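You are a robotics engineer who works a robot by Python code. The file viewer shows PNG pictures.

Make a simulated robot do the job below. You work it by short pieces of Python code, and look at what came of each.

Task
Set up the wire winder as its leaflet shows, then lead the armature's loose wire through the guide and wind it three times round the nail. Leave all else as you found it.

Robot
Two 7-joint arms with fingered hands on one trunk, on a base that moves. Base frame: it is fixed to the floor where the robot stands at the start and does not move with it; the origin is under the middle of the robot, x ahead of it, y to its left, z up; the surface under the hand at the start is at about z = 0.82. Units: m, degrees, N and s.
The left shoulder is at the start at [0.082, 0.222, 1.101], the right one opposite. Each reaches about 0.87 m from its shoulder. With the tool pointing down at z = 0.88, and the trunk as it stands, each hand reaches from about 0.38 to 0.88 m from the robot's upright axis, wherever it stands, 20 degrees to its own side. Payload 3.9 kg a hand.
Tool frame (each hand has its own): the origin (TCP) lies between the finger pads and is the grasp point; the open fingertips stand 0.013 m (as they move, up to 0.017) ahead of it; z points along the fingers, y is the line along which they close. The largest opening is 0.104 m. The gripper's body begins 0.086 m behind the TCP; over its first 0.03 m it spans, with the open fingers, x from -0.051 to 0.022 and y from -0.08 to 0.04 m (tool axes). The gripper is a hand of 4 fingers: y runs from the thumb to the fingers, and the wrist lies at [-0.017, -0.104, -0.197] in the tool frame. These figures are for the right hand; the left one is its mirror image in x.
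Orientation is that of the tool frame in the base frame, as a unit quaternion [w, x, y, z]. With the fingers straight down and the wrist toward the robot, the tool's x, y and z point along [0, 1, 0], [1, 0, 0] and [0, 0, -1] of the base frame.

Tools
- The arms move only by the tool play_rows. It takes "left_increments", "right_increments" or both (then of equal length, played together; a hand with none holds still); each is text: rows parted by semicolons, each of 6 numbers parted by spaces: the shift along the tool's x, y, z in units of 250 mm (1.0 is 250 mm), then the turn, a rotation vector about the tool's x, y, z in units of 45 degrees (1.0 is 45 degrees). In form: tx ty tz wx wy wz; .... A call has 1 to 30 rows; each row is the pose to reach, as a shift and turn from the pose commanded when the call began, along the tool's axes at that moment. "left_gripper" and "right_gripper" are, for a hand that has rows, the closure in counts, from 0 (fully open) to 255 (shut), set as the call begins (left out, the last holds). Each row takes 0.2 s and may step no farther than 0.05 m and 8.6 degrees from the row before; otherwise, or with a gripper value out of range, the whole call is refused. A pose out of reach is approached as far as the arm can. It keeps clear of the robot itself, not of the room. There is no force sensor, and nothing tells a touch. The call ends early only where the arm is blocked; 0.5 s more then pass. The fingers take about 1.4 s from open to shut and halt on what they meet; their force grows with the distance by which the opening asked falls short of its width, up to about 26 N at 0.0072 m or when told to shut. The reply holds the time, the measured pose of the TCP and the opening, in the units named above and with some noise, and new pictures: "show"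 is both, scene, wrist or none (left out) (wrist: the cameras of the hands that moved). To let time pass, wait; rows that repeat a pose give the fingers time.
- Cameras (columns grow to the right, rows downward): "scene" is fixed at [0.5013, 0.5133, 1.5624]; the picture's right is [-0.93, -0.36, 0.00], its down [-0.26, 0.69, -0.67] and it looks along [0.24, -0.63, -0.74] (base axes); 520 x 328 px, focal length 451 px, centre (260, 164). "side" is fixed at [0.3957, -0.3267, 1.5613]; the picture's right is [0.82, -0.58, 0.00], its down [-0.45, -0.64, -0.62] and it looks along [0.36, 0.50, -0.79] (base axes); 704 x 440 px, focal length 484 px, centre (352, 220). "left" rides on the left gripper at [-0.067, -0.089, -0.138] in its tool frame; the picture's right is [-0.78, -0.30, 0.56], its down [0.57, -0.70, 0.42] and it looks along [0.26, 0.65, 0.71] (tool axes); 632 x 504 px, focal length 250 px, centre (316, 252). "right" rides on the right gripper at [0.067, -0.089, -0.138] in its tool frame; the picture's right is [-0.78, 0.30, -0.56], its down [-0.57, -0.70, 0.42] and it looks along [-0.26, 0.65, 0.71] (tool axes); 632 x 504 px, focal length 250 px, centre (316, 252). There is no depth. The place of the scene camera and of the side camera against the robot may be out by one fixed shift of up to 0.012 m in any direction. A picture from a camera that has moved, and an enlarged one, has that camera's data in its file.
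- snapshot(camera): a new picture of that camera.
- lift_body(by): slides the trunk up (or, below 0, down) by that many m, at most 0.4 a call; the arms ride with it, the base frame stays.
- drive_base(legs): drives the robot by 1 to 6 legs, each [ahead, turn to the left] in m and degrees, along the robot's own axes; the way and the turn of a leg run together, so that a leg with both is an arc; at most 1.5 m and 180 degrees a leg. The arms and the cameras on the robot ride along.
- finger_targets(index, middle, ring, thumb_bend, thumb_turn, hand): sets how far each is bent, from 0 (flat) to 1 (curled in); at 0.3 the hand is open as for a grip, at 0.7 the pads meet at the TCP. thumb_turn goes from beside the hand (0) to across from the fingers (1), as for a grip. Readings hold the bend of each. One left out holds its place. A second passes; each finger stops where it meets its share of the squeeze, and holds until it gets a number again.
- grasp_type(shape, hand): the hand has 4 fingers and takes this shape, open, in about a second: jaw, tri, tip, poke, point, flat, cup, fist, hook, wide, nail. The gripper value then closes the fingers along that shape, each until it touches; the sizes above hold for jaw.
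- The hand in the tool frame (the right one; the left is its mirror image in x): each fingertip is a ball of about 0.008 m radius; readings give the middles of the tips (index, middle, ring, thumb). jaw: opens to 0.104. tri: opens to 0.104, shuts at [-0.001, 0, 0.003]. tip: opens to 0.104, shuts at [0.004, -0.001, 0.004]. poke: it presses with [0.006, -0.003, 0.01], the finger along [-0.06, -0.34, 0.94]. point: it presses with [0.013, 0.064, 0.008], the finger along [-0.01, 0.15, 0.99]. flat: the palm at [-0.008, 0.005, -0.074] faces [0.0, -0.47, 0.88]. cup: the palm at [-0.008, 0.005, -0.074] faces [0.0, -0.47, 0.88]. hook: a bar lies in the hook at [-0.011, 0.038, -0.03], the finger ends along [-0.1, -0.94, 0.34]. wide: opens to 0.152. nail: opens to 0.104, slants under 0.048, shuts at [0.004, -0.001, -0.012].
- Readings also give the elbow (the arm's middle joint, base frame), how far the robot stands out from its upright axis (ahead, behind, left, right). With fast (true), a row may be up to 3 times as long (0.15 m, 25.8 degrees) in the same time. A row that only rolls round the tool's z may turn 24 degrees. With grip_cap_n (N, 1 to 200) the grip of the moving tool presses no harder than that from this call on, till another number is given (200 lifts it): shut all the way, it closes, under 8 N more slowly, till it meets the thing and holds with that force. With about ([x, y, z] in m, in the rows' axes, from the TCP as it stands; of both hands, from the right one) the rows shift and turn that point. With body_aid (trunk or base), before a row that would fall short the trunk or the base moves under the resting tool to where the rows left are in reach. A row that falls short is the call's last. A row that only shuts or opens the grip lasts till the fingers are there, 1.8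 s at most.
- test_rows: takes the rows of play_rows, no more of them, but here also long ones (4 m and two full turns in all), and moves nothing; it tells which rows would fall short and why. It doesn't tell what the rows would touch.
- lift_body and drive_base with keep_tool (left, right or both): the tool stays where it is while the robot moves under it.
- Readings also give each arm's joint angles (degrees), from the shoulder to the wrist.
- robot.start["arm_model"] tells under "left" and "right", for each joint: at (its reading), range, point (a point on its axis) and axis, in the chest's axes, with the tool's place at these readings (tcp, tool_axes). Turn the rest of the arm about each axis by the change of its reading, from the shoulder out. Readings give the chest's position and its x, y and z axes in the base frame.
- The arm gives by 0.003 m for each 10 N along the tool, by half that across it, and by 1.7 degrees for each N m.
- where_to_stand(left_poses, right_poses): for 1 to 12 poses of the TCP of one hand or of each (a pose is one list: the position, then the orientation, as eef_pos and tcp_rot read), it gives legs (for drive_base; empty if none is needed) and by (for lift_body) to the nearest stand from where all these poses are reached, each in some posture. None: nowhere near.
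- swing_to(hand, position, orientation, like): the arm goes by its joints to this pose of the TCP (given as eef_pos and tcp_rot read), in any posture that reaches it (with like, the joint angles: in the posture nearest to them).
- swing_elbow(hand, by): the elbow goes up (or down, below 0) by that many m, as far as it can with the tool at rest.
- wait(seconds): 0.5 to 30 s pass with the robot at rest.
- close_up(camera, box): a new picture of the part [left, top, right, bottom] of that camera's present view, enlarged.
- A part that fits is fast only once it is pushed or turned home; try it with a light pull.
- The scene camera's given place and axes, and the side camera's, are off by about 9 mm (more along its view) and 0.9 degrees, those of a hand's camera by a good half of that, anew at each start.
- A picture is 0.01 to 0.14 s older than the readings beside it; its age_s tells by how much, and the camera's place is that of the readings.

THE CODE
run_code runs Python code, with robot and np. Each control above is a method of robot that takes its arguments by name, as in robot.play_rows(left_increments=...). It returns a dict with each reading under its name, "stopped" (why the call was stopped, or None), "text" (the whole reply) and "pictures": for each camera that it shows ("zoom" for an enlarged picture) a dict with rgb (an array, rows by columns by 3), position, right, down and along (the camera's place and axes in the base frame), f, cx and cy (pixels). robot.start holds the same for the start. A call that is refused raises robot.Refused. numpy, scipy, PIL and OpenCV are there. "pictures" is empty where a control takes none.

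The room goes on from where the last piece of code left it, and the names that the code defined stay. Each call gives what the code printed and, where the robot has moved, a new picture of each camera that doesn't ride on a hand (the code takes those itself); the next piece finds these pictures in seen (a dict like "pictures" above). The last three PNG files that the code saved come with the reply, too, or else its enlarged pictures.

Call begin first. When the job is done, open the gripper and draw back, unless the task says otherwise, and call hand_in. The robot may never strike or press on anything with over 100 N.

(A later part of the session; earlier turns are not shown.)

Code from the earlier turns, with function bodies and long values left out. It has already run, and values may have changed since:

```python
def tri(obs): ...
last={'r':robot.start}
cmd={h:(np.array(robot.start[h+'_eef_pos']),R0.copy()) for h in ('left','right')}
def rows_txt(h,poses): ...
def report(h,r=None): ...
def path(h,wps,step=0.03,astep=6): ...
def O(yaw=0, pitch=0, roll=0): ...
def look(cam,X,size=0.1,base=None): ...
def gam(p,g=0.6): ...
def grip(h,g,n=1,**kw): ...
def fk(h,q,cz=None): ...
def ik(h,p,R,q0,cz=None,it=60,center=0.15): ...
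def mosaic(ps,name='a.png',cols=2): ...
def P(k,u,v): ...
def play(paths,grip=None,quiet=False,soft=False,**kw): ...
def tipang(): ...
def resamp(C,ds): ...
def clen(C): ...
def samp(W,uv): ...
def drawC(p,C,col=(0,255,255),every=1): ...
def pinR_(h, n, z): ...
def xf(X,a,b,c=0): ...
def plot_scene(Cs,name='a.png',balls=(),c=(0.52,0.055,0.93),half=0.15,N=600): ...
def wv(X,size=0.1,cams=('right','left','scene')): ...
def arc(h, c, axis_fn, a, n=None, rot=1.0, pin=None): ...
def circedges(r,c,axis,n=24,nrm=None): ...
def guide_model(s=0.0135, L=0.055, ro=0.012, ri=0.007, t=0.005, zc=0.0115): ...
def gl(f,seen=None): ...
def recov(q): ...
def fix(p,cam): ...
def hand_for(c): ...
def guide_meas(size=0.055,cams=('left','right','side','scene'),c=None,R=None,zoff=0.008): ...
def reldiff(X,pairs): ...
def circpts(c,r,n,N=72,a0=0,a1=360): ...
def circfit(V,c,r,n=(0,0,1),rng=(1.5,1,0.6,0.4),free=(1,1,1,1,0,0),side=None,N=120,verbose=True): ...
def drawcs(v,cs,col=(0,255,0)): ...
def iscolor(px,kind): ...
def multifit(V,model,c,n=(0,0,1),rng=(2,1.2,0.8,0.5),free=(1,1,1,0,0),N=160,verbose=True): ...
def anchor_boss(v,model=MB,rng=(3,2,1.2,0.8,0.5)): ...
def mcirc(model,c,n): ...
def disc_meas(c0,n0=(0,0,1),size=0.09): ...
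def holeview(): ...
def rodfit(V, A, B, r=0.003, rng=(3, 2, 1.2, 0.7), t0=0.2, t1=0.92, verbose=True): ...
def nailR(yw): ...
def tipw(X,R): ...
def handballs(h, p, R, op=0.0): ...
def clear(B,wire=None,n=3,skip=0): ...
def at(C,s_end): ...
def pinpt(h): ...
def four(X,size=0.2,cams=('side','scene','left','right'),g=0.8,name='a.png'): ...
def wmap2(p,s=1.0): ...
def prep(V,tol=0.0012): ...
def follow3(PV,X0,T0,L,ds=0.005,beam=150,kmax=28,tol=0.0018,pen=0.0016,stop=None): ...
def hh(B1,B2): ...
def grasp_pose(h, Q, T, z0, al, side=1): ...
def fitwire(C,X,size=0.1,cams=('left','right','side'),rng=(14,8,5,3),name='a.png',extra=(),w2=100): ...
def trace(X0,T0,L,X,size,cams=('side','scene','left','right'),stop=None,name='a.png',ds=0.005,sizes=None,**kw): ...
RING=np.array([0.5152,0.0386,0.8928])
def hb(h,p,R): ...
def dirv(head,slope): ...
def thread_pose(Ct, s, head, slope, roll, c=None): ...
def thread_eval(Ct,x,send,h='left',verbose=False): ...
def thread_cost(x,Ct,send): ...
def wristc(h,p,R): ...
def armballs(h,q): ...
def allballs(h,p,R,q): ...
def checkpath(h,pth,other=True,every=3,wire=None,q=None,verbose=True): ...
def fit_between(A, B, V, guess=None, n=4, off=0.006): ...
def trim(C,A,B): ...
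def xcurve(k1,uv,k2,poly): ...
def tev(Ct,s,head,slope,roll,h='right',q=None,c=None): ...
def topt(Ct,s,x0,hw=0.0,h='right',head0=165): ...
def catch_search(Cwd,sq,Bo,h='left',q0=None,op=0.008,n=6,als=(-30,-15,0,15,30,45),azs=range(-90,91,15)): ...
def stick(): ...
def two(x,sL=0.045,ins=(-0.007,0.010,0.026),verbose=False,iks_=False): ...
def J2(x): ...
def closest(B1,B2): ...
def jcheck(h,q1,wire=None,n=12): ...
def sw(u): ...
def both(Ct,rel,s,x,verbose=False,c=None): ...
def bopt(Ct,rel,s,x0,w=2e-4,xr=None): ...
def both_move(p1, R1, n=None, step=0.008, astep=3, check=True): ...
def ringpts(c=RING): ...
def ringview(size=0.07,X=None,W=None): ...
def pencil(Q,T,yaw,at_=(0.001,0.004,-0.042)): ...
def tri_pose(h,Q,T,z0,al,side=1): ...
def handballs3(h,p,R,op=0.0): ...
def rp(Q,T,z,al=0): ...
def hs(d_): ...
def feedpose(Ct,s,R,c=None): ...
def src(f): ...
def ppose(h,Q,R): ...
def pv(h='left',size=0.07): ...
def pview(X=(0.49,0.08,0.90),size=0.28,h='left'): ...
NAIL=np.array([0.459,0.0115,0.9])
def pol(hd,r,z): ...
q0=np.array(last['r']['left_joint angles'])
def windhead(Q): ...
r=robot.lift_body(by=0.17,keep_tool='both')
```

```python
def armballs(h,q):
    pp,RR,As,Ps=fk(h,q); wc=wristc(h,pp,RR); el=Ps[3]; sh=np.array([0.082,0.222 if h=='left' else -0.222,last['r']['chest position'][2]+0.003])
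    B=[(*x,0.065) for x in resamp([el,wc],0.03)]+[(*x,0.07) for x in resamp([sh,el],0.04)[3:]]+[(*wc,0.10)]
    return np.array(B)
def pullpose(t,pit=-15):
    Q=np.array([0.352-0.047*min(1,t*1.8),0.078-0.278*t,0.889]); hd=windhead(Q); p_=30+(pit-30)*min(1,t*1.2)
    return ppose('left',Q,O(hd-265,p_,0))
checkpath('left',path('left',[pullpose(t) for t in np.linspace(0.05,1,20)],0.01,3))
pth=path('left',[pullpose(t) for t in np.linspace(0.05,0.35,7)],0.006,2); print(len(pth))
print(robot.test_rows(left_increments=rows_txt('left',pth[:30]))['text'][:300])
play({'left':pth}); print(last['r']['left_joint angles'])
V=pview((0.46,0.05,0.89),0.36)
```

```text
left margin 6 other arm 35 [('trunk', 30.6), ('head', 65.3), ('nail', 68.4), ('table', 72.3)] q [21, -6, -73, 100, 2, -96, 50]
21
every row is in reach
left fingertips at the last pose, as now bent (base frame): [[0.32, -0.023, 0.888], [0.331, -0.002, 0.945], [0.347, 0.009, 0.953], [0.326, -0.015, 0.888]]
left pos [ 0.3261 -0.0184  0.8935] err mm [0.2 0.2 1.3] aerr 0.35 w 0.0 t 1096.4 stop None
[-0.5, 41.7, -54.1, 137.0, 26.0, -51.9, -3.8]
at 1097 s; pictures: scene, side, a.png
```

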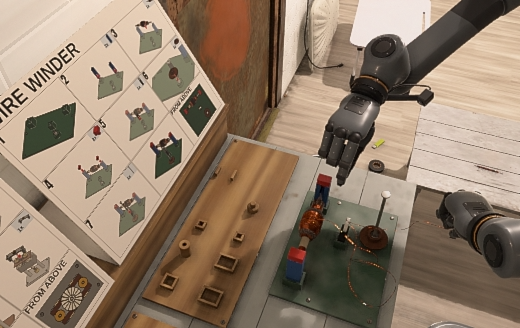

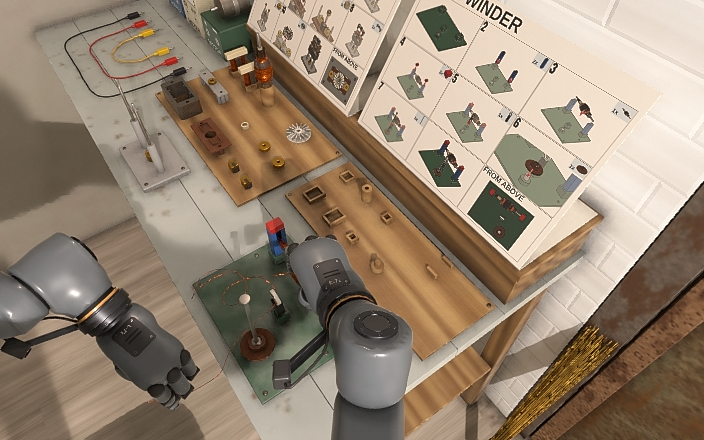

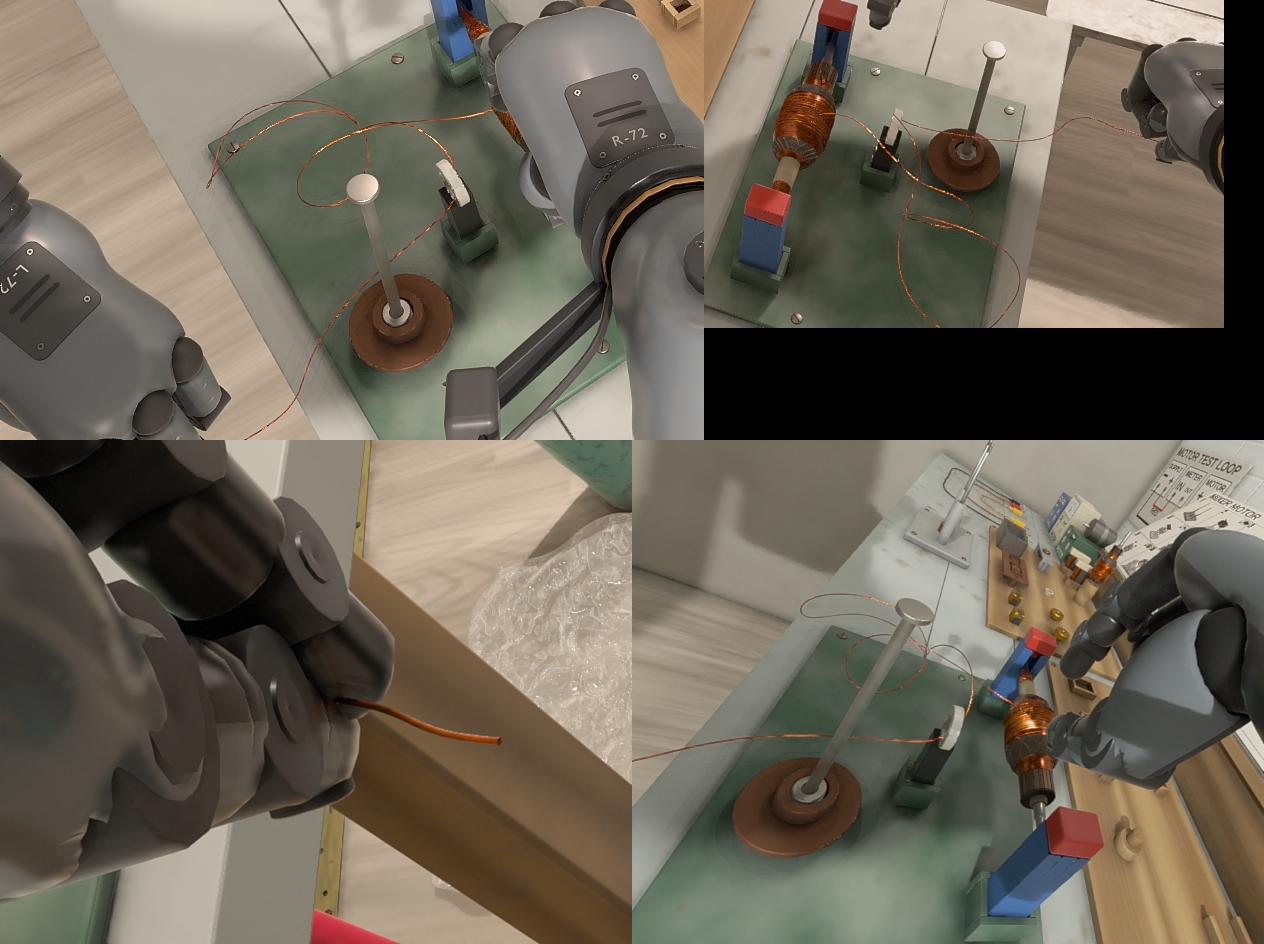

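```python
V=ringview(0.08)
```

```text
at 1097 s; pictures: a.png
```

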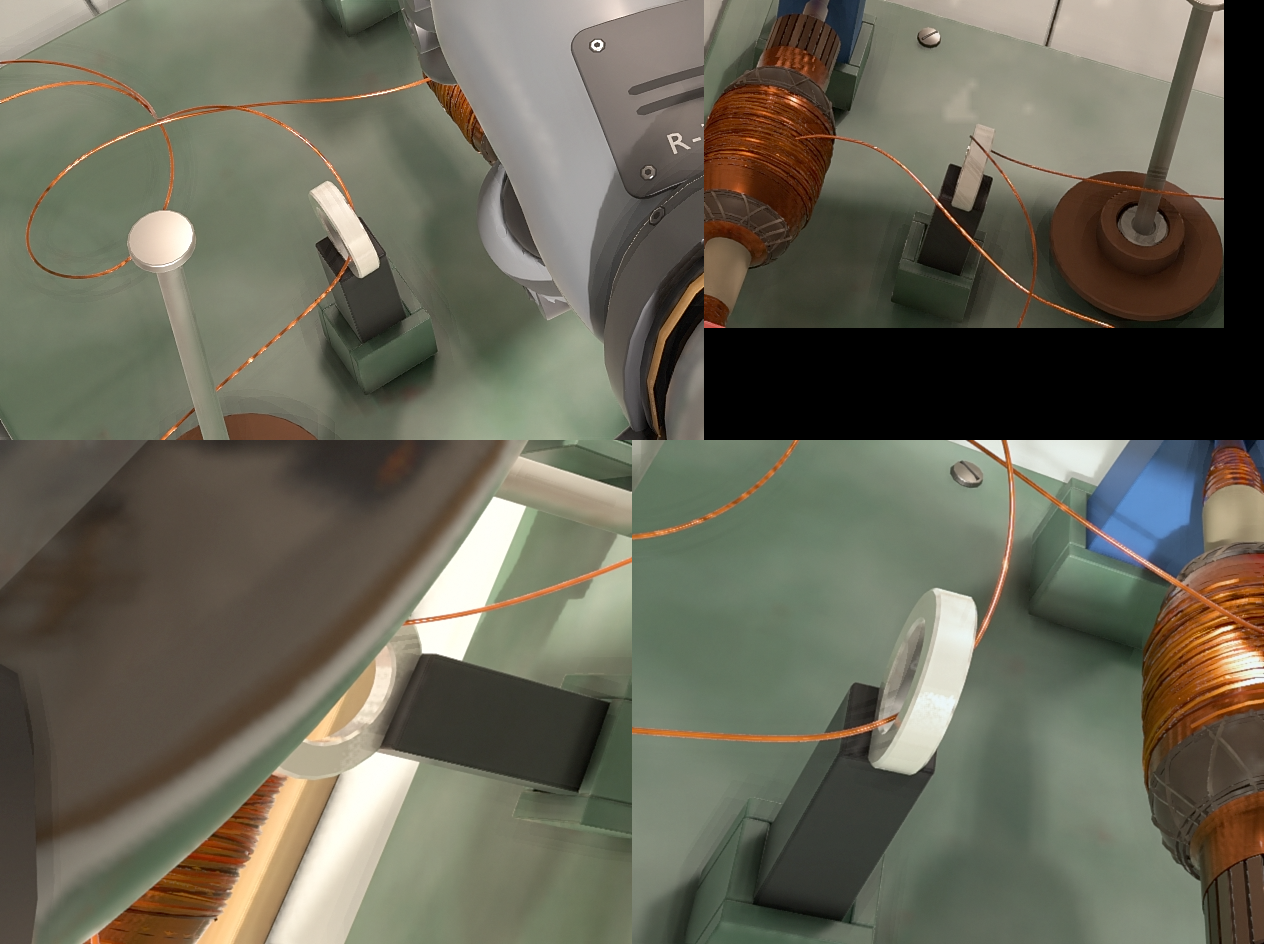

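```python
pth=path('left',[pullpose(t) for t in np.linspace(0.4,0.6,5)],0.005,2); print(len(pth)); checkpath('left',pth)
play({'left':pth}); print(last['r']['left_joint angles'])
V=pview((0.47,0.06,0.89),0.30)
```

```text
15
left margin 7 other arm 93 [('trunk', 30.8), ('head', 76.6), ('nail', 83.2), ('table', 94.3)] q [4, 18, -66, 127, 0, -79, 20]
left pos [ 0.3091 -0.0874  0.8925] err mm [0.5 0.3 0.6] aerr 0.19 w 0.0 t 1100.6 stop None
[2.8, 17.1, -66.2, 126.6, -1.1, -78.7, 18.0]
at 1101 s; pictures: scene, side, a.png
```

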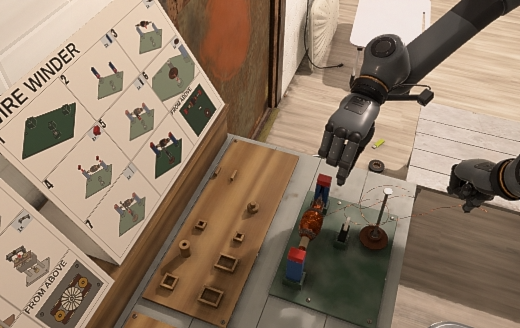

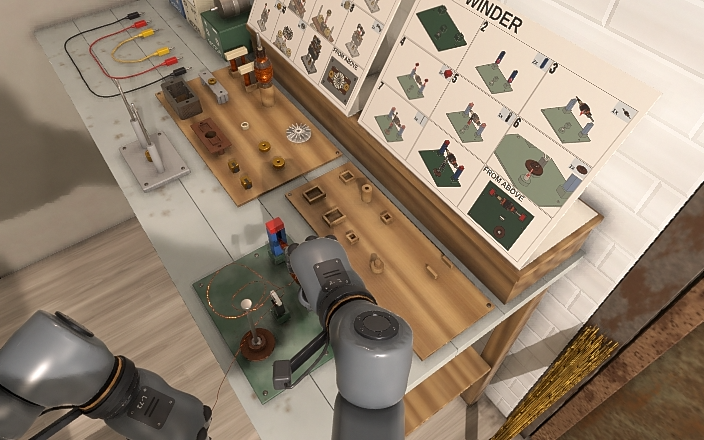

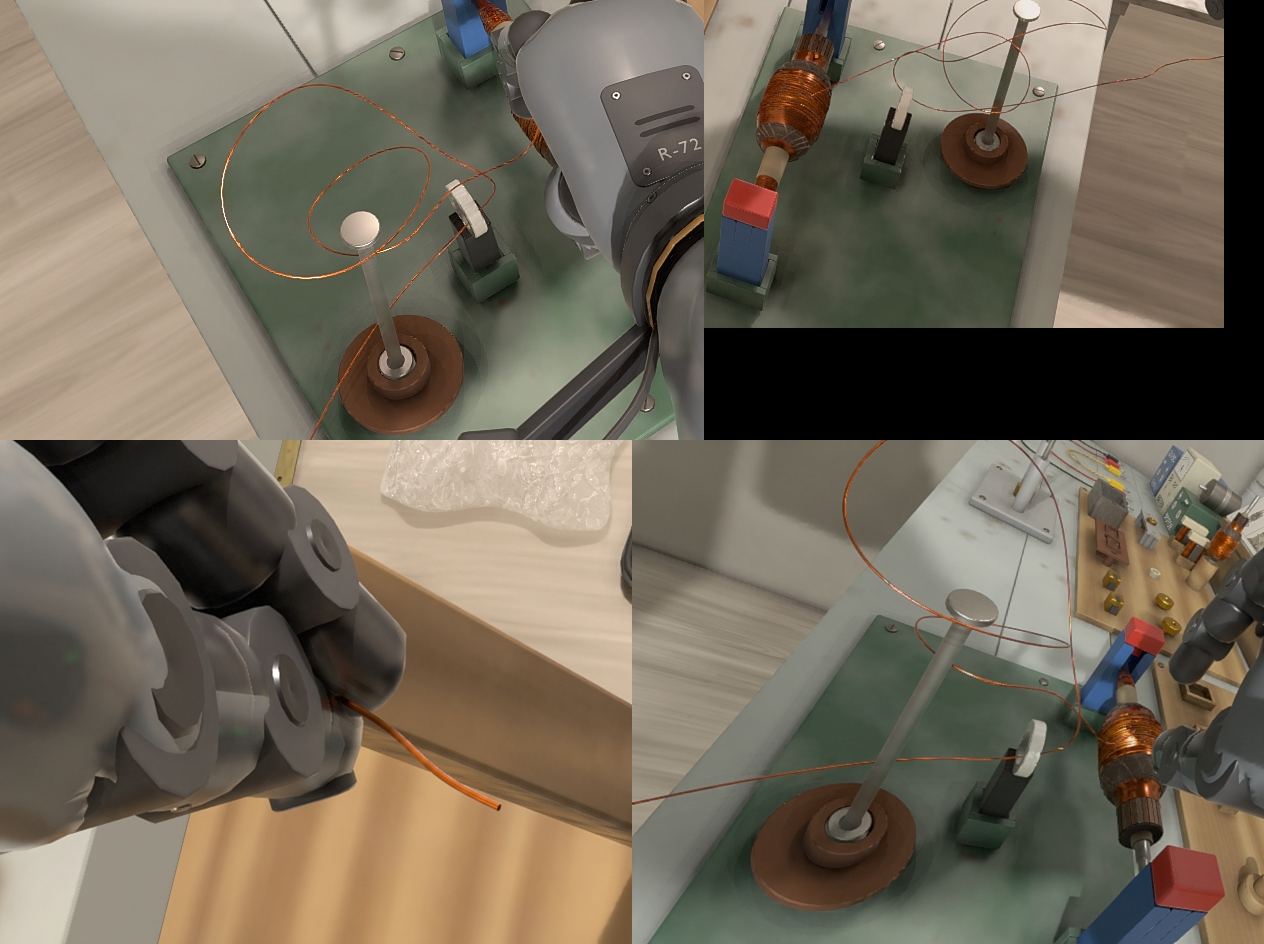

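```python
C,q=trace(RING,[0.9,0.1,0.2],0.60,np.array([0.485,0.04,0.94]),0.26,stop=np.array([0.556,0.056,0.89]))
print(len(C)); print(np.c_[C[1::5],q[::5]].round(3))
plot_scene([C],'b.png',c=(0.5,0.05,0.93),half=0.13,N=450)
```

```text
116
[[ 0.52   0.039  0.895  0.135]
 [ 0.525  0.032  0.915  1.656]
 [ 0.515  0.027  0.936  2.682]
 [ 0.502  0.041  0.952  3.137]
 [ 0.491  0.052  0.972  2.705]
 [ 0.478  0.057  0.992  2.842]
 [ 0.46   0.052  1.008  2.572]
 [ 0.439  0.041  1.015  2.477]
 [ 0.423  0.027  1.004  2.339]
 [ 0.421  0.01   0.987  2.411]
 [ 0.438 -0.005  0.979  2.618]
 [ 0.463 -0.006  0.975  2.474]
 [ 0.484  0.006  0.971  2.33 ]
 [ 0.498  0.024  0.963  1.973]
 [ 0.496  0.043  0.947  2.979]
 [ 0.476  0.053  0.938  2.813]
 [ 0.453  0.047  0.938  2.599]
 [ 0.45   0.024  0.942  2.706]
 [ 0.468  0.009  0.947  2.719]
 [ 0.491  0.013  0.944  2.657]
 [ 0.512  0.024  0.935  2.817]
 [ 0.53   0.031  0.919  2.691]
 [ 0.549  0.039  0.906  2.423]]
at 1101 s; pictures: a.png, b.png
```

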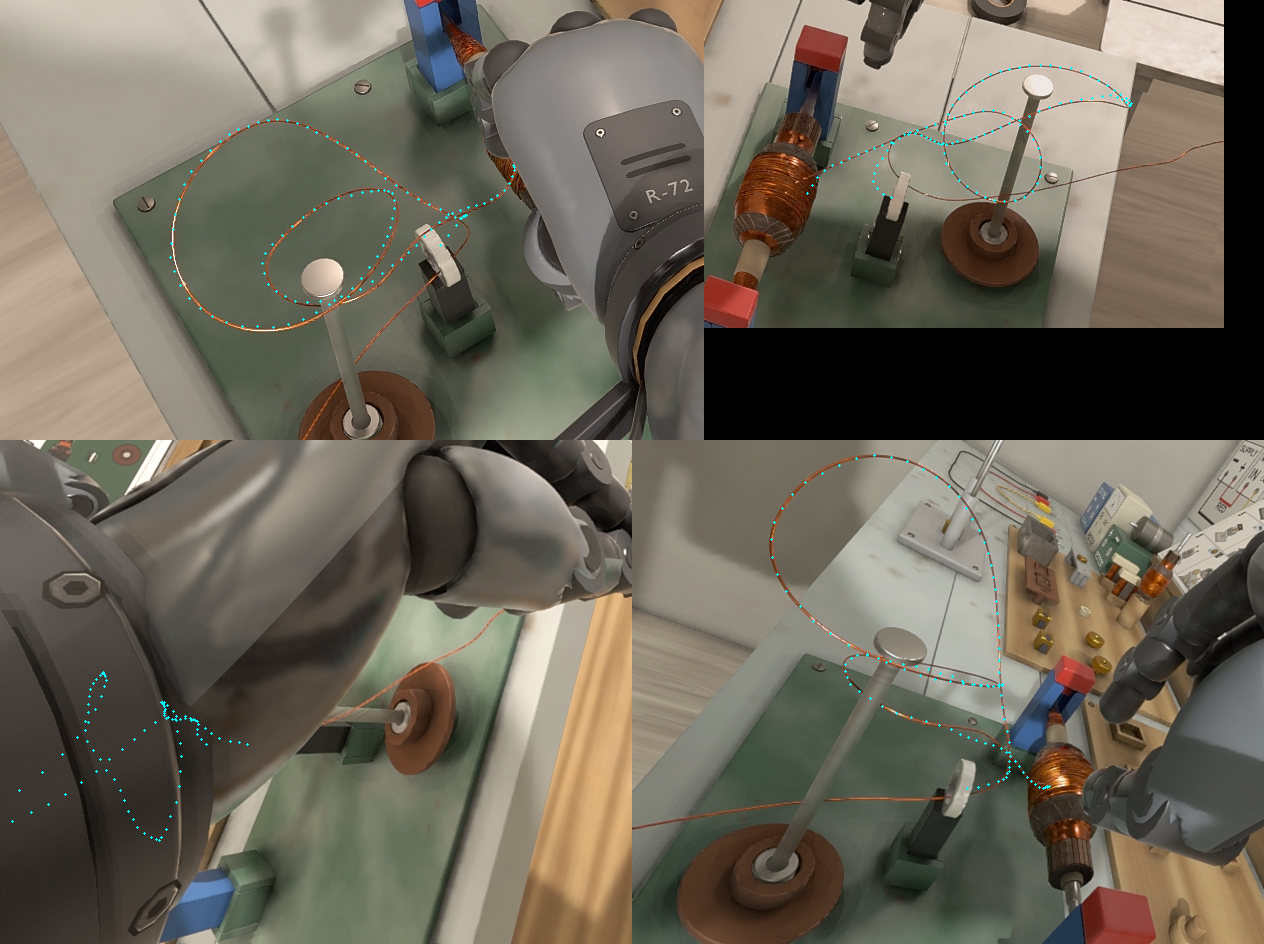

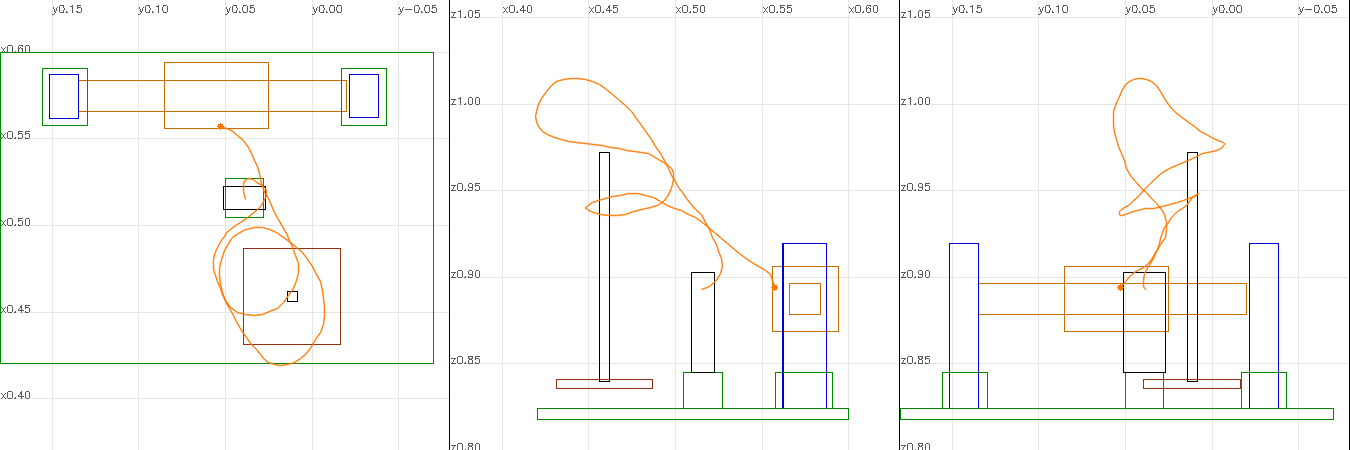

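```python
X=np.array([0.465,0.015,0.958])
V=[gam(look('side',X,0.07),0.8),gam(look('scene',X,0.07),0.8),gam(look('right',X,0.075),0.8)]; mosaic(V,'a.png',3)
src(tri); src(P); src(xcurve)
```

```text
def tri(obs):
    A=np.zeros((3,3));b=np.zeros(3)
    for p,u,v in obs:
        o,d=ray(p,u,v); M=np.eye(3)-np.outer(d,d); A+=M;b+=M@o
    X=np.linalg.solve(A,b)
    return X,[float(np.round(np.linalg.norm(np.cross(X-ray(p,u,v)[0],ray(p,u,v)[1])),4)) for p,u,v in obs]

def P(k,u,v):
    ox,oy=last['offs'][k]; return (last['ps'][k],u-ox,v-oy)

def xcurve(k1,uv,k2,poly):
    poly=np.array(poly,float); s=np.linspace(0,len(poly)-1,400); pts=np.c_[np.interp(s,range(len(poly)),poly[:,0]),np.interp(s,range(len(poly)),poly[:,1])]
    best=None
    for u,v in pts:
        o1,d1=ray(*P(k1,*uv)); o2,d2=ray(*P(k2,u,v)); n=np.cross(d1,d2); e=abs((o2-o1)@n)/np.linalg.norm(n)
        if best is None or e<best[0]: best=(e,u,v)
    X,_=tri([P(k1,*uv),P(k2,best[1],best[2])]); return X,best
at 1101 s; pictures: a.png
```

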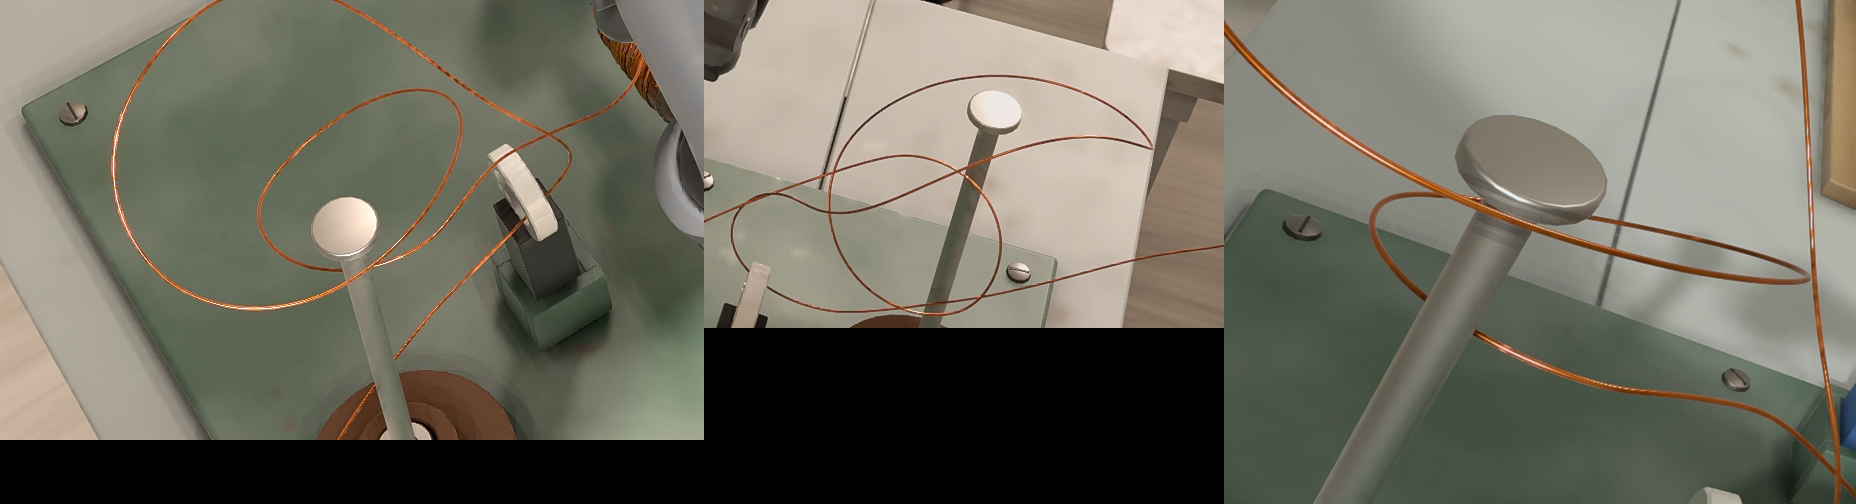

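```python
Cs=C.copy()
i=np.argmax(Cs[:,2]); Qs=Cs[i]; T=Cs[i+2]-Cs[i-2]; print(Qs,hs(T))
Rr=O(115,0,0)
wps=[(np.array([0.545,-0.005,1.05]),cmd['right'][1]),(np.array([0.50,0.02,1.07]),Rr),(np.array([Qs[0],Qs[1],1.06]),Rr)]
pth=path('right',wps,0.015,4); checkpath('right',pth,wire=Cs)
```

```text
[0.4391 0.0408 1.0151] (213, 3)
right margin 46 other arm 59 [('wire', 31.9), ('postR', 55.9), ('head', 60.0), ('nail', 66.4)] q [94, 51, -99, 96, -39, 52, 104]
at 1101 s; pictures: none, as the robot has not moved
```

```python
play({'right':pth},grip={'right':150}); print(last['r']['right_joint angles'],last['r']['right_grip_width'])
C,q=trace(RING,[0.9,0.1,0.2],0.60,np.array([0.475,0.035,0.97]),0.22,stop=np.array([0.556,0.056,0.89]))
print(len(C)); print(np.c_[C[1::5],q[::5]].round(3))
```

```text
right pos [0.4418 0.0415 1.059 ] err mm [ 2.7  0.7 -1. ] aerr 0.33 w 0.0421 t 1105.7 stop None
[96.8, 51.9, -102.5, 97.2, -36.7, 50.2, 102.6] 0.0421
121
[[ 0.519  0.042  0.893 -2.442]
 [ 0.517  0.066  0.895  2.114]
 [ 0.507  0.078  0.913  2.293]
 [ 0.502  0.069  0.936  2.429]
 [ 0.499  0.051  0.952  2.303]
 [ 0.499  0.028  0.955  2.567]
 [ 0.484  0.01   0.947  2.344]
 [ 0.46   0.011  0.947  1.856]
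 [ 0.448  0.031  0.941  2.435]
 [ 0.457  0.051  0.931  2.324]
 [ 0.477  0.063  0.921  2.545]
 [ 0.501  0.061  0.917  2.486]
 [ 0.513  0.042  0.924  2.689]
 [ 0.509  0.03   0.945  2.787]
 [ 0.495  0.031  0.965  2.151]
 [ 0.474  0.031  0.976  1.854]
 [ 0.454  0.032  0.962  1.989]
 [ 0.449  0.04   0.94   2.209]
 [ 0.46   0.057  0.926  2.601]
 [ 0.483  0.064  0.919  2.561]
 [ 0.506  0.057  0.917  2.056]
 [ 0.513  0.037  0.928  1.836]
 [ 0.506  0.029  0.95   2.322]
 [ 0.496  0.024  0.972  2.781]]
at 1106 s; pictures: scene, side, a.png
```

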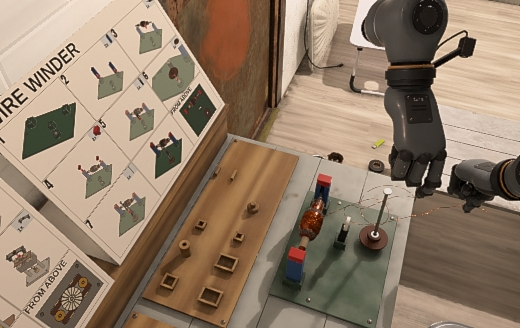

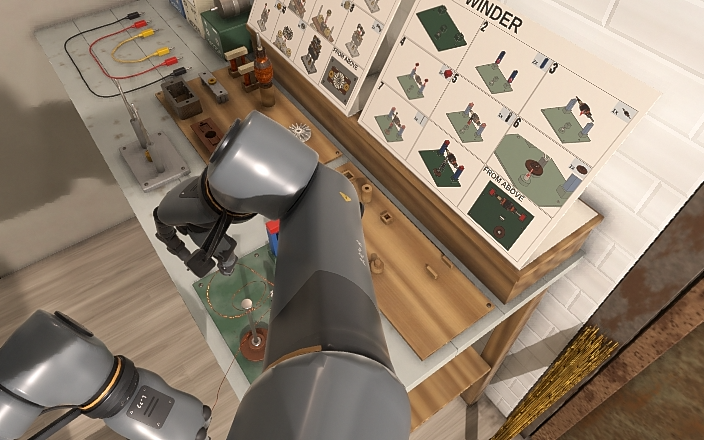

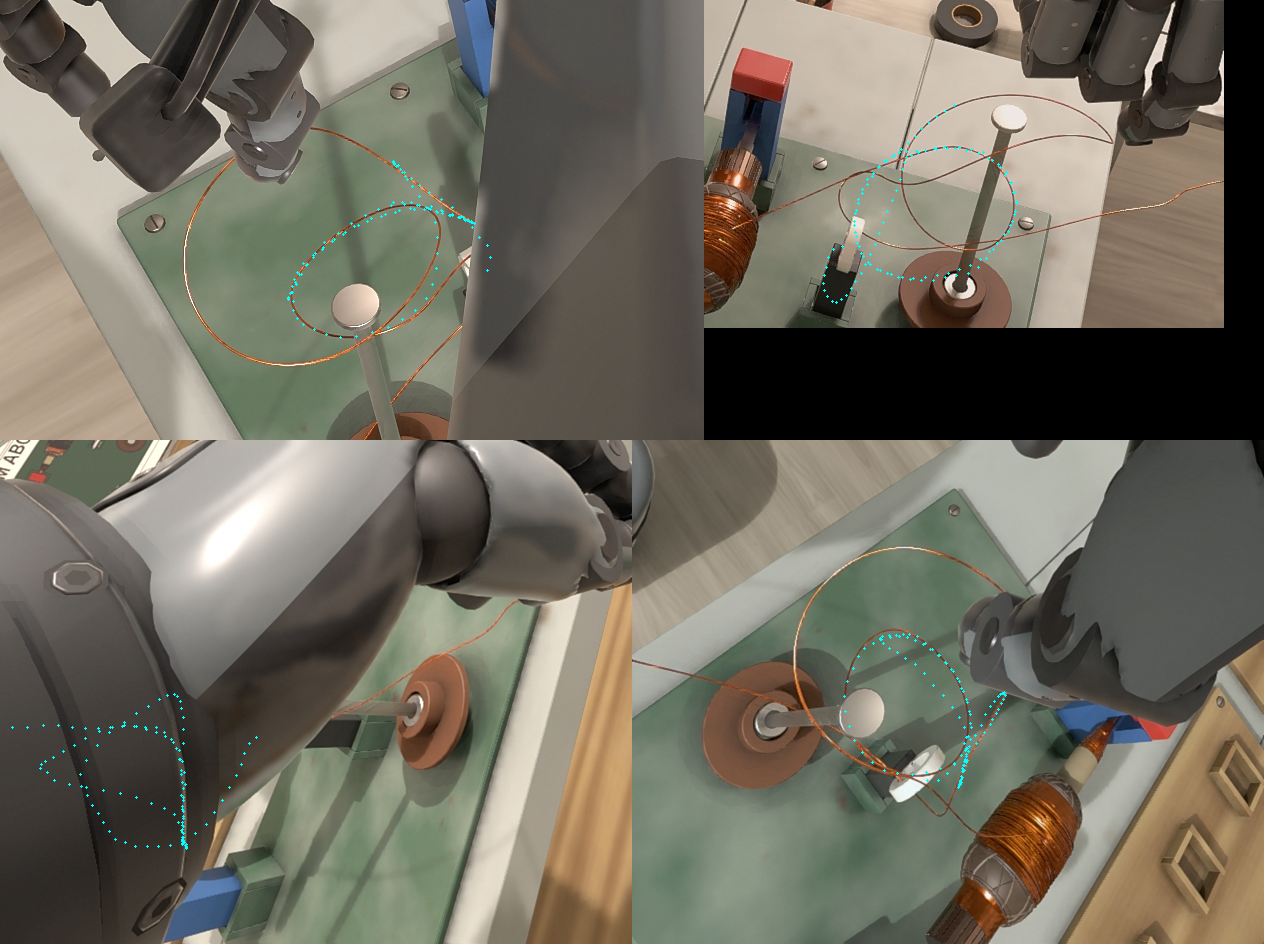

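```python
V0=[drawC(gam(v,0.8),Cs) for v in last['V']]
pth=path('right',[(np.array([Qs[0]-0.002,Qs[1],1.0]),Rr)],0.008); checkpath('right',pth,wire=Cs)
play({'right':pth})
X=np.array([0.45,0.035,0.995])
V=[V0[3],gam(look('right',X,0.14),0.8),gam(look('scene',X,0.14),0.8),gam(look('side',X,0.14),0.8)]; mosaic(V,'a.png',2)
```

```text
right margin 45 other arm 49 [('wire', 0.0), ('head', 16.8), ('nail', 25.5), ('ring', 105.9)] q [89, 48, -101, 94, -42, 47, 101]
right pos [0.4373 0.0398 0.9987] err mm [ 0.2 -1.  -1.3] aerr 0.18 w 0.0421 t 1107.6 stop None
at 1108 s; pictures: scene, side, a.png
```

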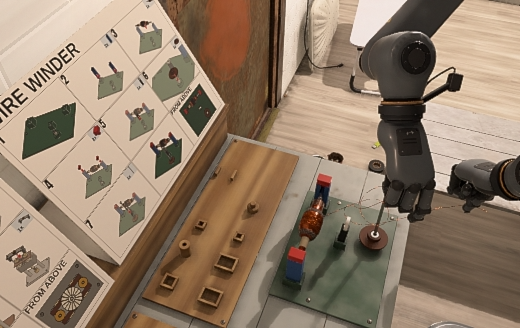

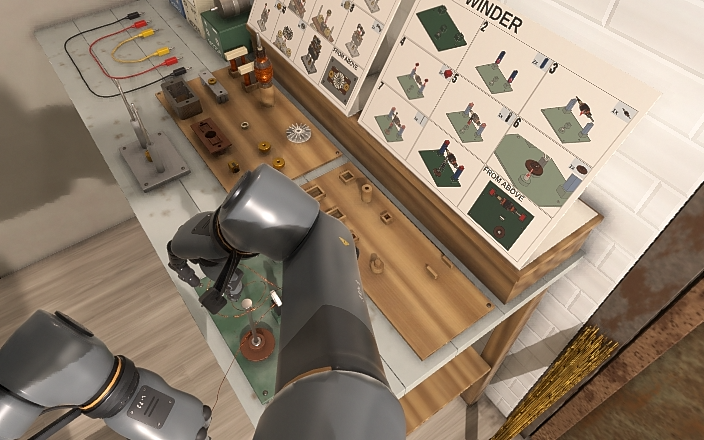

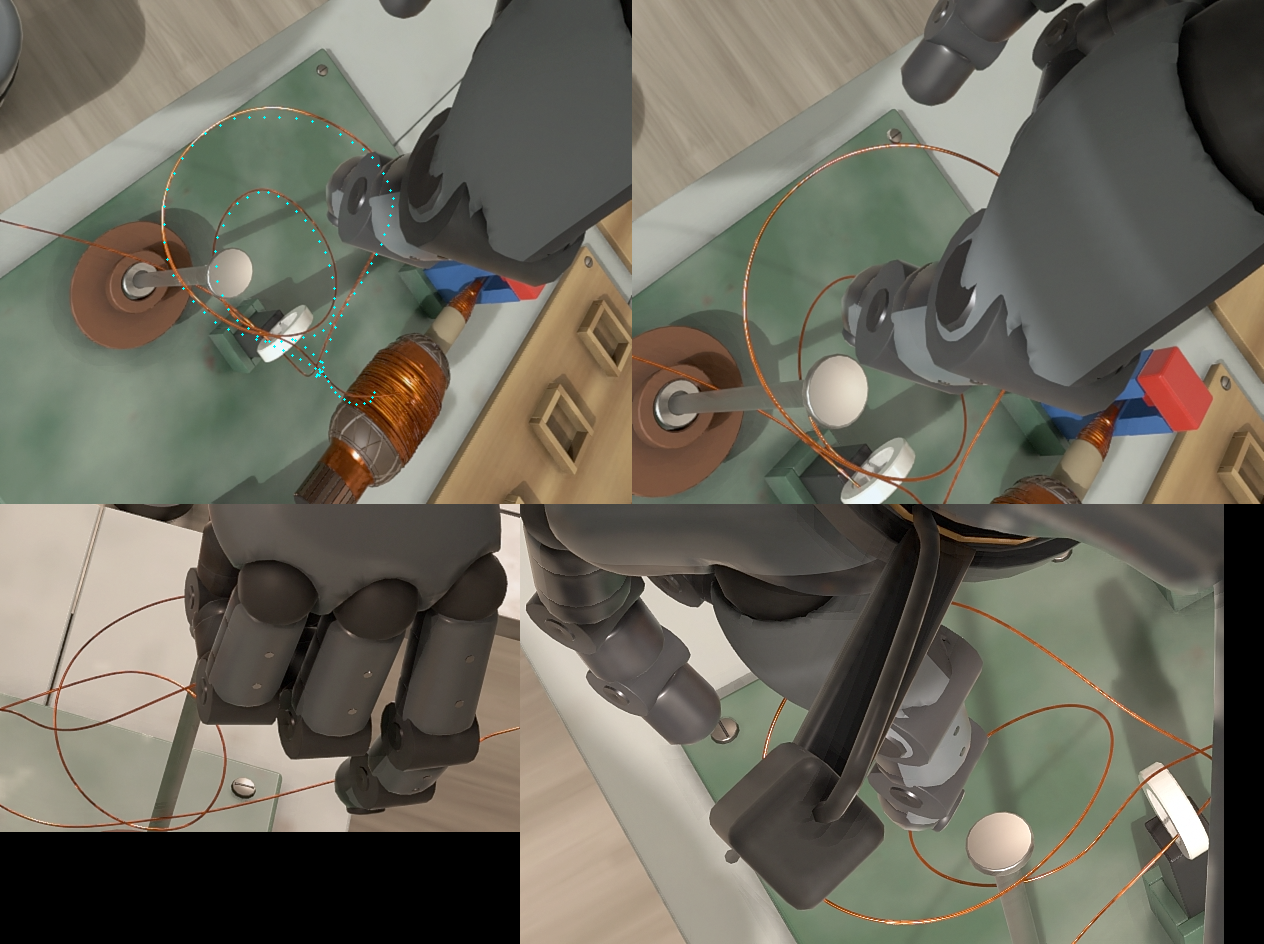

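```python
grip('right',255,grip_cap_n=5)
pth=path('right',[(np.array([0.443,0.041,1.025]),Rr),(np.array([0.47,0.05,1.045]),Rr)],0.005); checkpath('right',pth)
play({'right':pth})
X=np.array([0.475,0.035,0.985])
V=[gam(look('right',X,0.2),0.8),gam(look('scene',X,0.2),0.8),gam(look('side',X,0.2),0.8),pv('left')]; mosaic(V,'a.png',2)
```

```text
right margin 44 other arm 51 [('head', 20.0), ('nail', 28.4), ('ring', 108.6), ('stem', 127.0)] q [92, 46, -98, 87, -39, 54, 101]
right pos [0.471  0.05   1.0435] err mm [ 1.   0.  -1.5] aerr 0.18 w 0.0 t 1113.0 stop None
at 1114 s; pictures: scene, side, a.png
```

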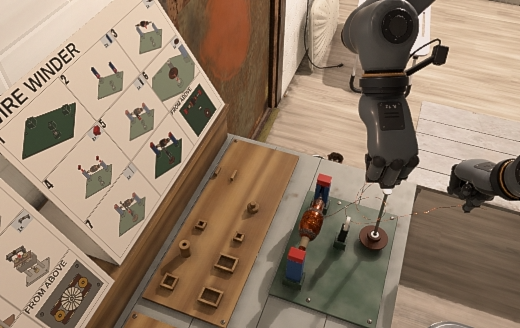

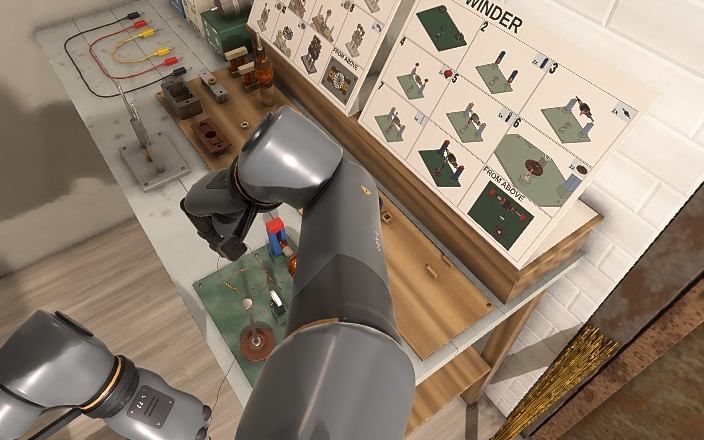

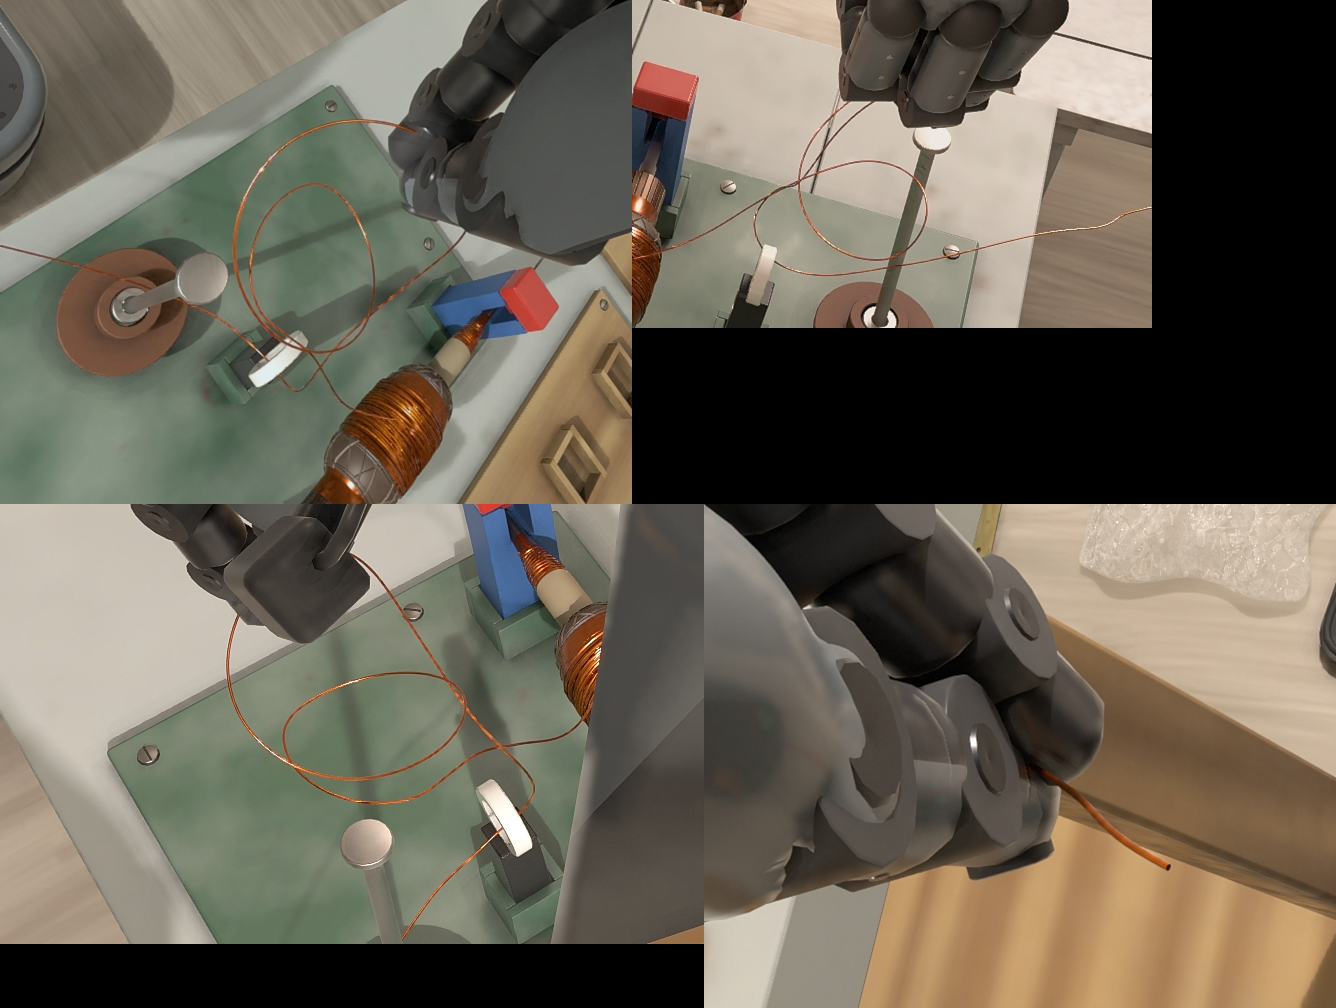

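```python
pth=path('right',[(np.array([0.52,0.085,1.035]),O(110,0,0)),(np.array([0.565,0.115,1.0]),O(100,0,0))],0.006); checkpath('right',pth)
play({'right':pth})
X=np.array([0.52,0.06,0.94])
V=[gam(look('right',X,0.24),0.8),gam(look('scene',X,0.24),0.8),gam(look('side',X,0.24),0.8),pv('left')]; mosaic(V,'a.png',2)
```

```text
right margin 46 other arm 93 [('head', 61.0), ('nail', 68.4), ('postL', 68.6), ('arm', 84.6)] q [88, 26, -99, 58, -36, 52, 106]
right pos [0.5657 0.1158 0.9989] err mm [ 0.7  0.8 -1.1] aerr 0.02 w 0.0 t 1122.4 stop None
at 1122 s; pictures: scene, side, a.png
```

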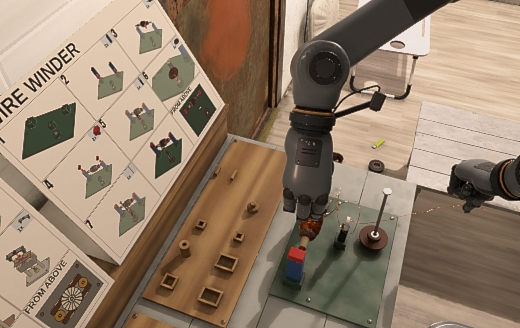

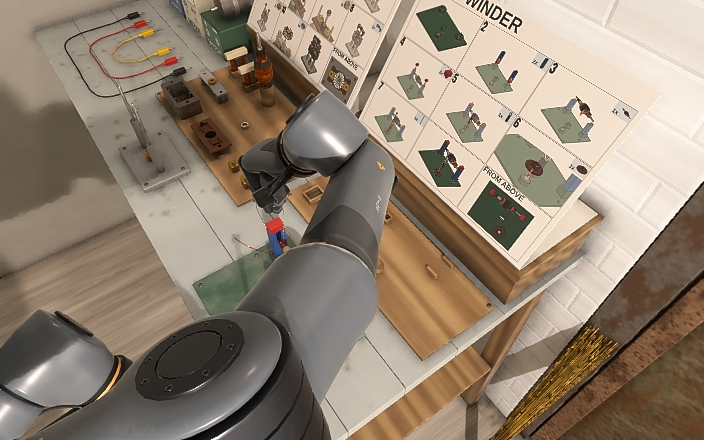

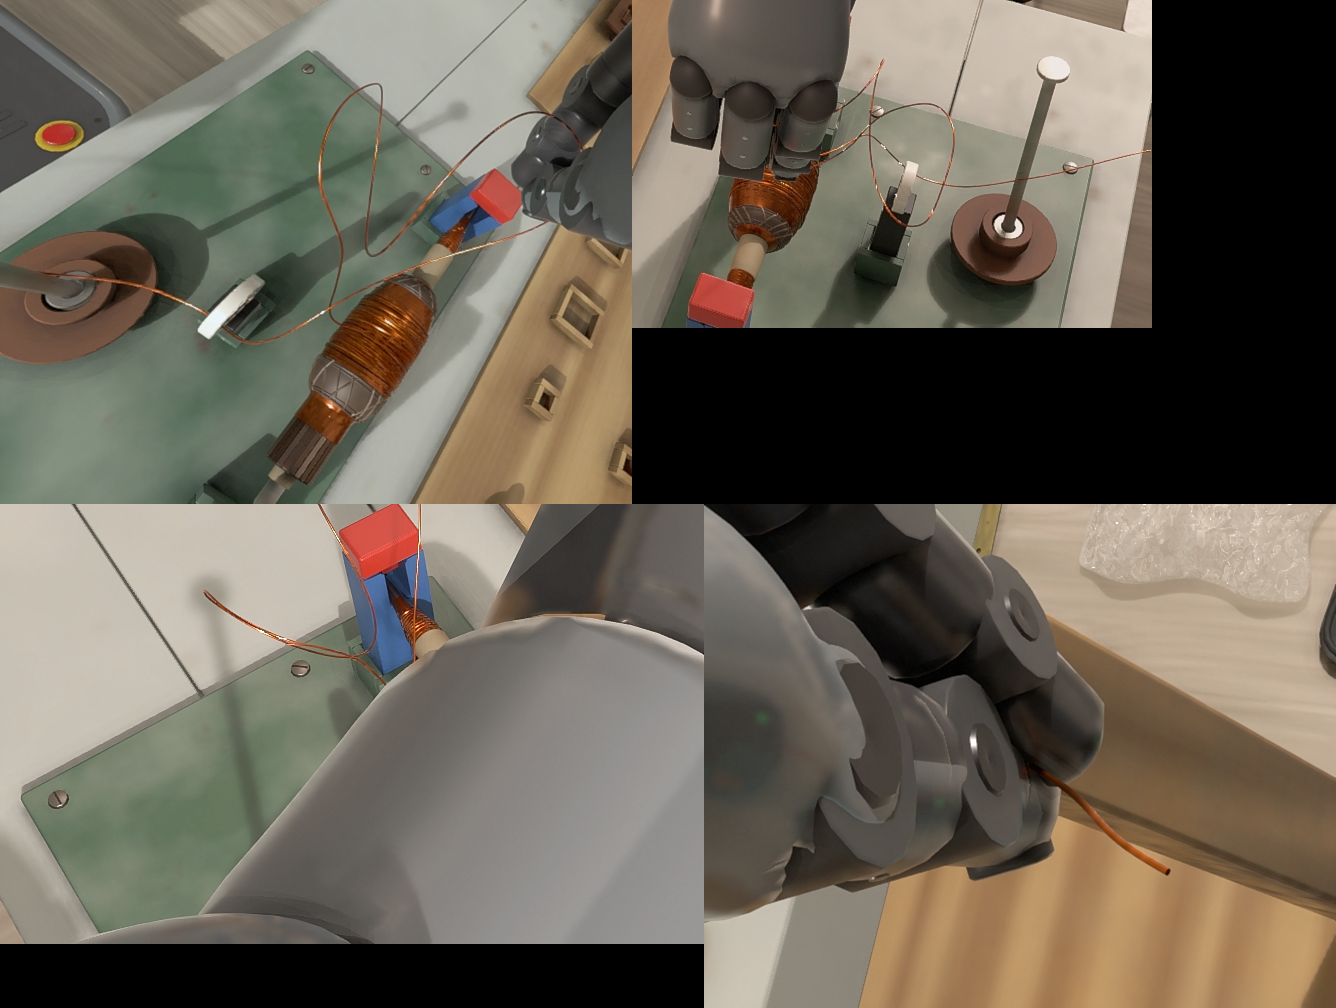

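```python
pl=path('left',[pullpose(t) for t in np.linspace(0.65,0.82,4)],0.004,2)
n=len(pl); p0,R0_=cmd['right']; p1=np.array([0.585,0.09,0.955])
pr=[(p0+(p1-p0)*(i+1)/n,R0_) for i in range(n)]
checkpath('left',pl); checkpath('right',pr)
play({'left':pl,'right':pr}); print(last['r']['left_joint angles'])
X=np.array([0.51,0.05,0.92])
V=[gam(look('right',X,0.24),0.8),gam(look('scene',X,0.24),0.8),gam(look('left',X,0.24),0.8),pv('left')]; mosaic(V,'a.png',2)
```

```text
left margin 18 other arm 47 [('trunk', 32.2), ('table', 102.2), ('head', 114.9), ('plate', 115.7)] q [14, 1, -70, 110, 0, -95, 37]
right margin 44 other arm 110 [('arm', 36.1), ('postL', 41.2), ('ring', 76.9), ('stem', 92.2)] q [83, 24, -100, 51, -34, 53, 98]
left pos [ 0.3091 -0.1474  0.8916] err mm [ 0.4  1.  -0. ] aerr 0.21 w 0.0 t 1126.0 stop None
right pos [0.5866 0.0904 0.9561] err mm [1.6 0.4 1.1] aerr 0.13 w 0.0 t 1126.0 stop None
[14.3, 1.2, -69.9, 110.2, -0.1, -94.7, 36.5]
at 1127 s; pictures: scene, side, a.png
```

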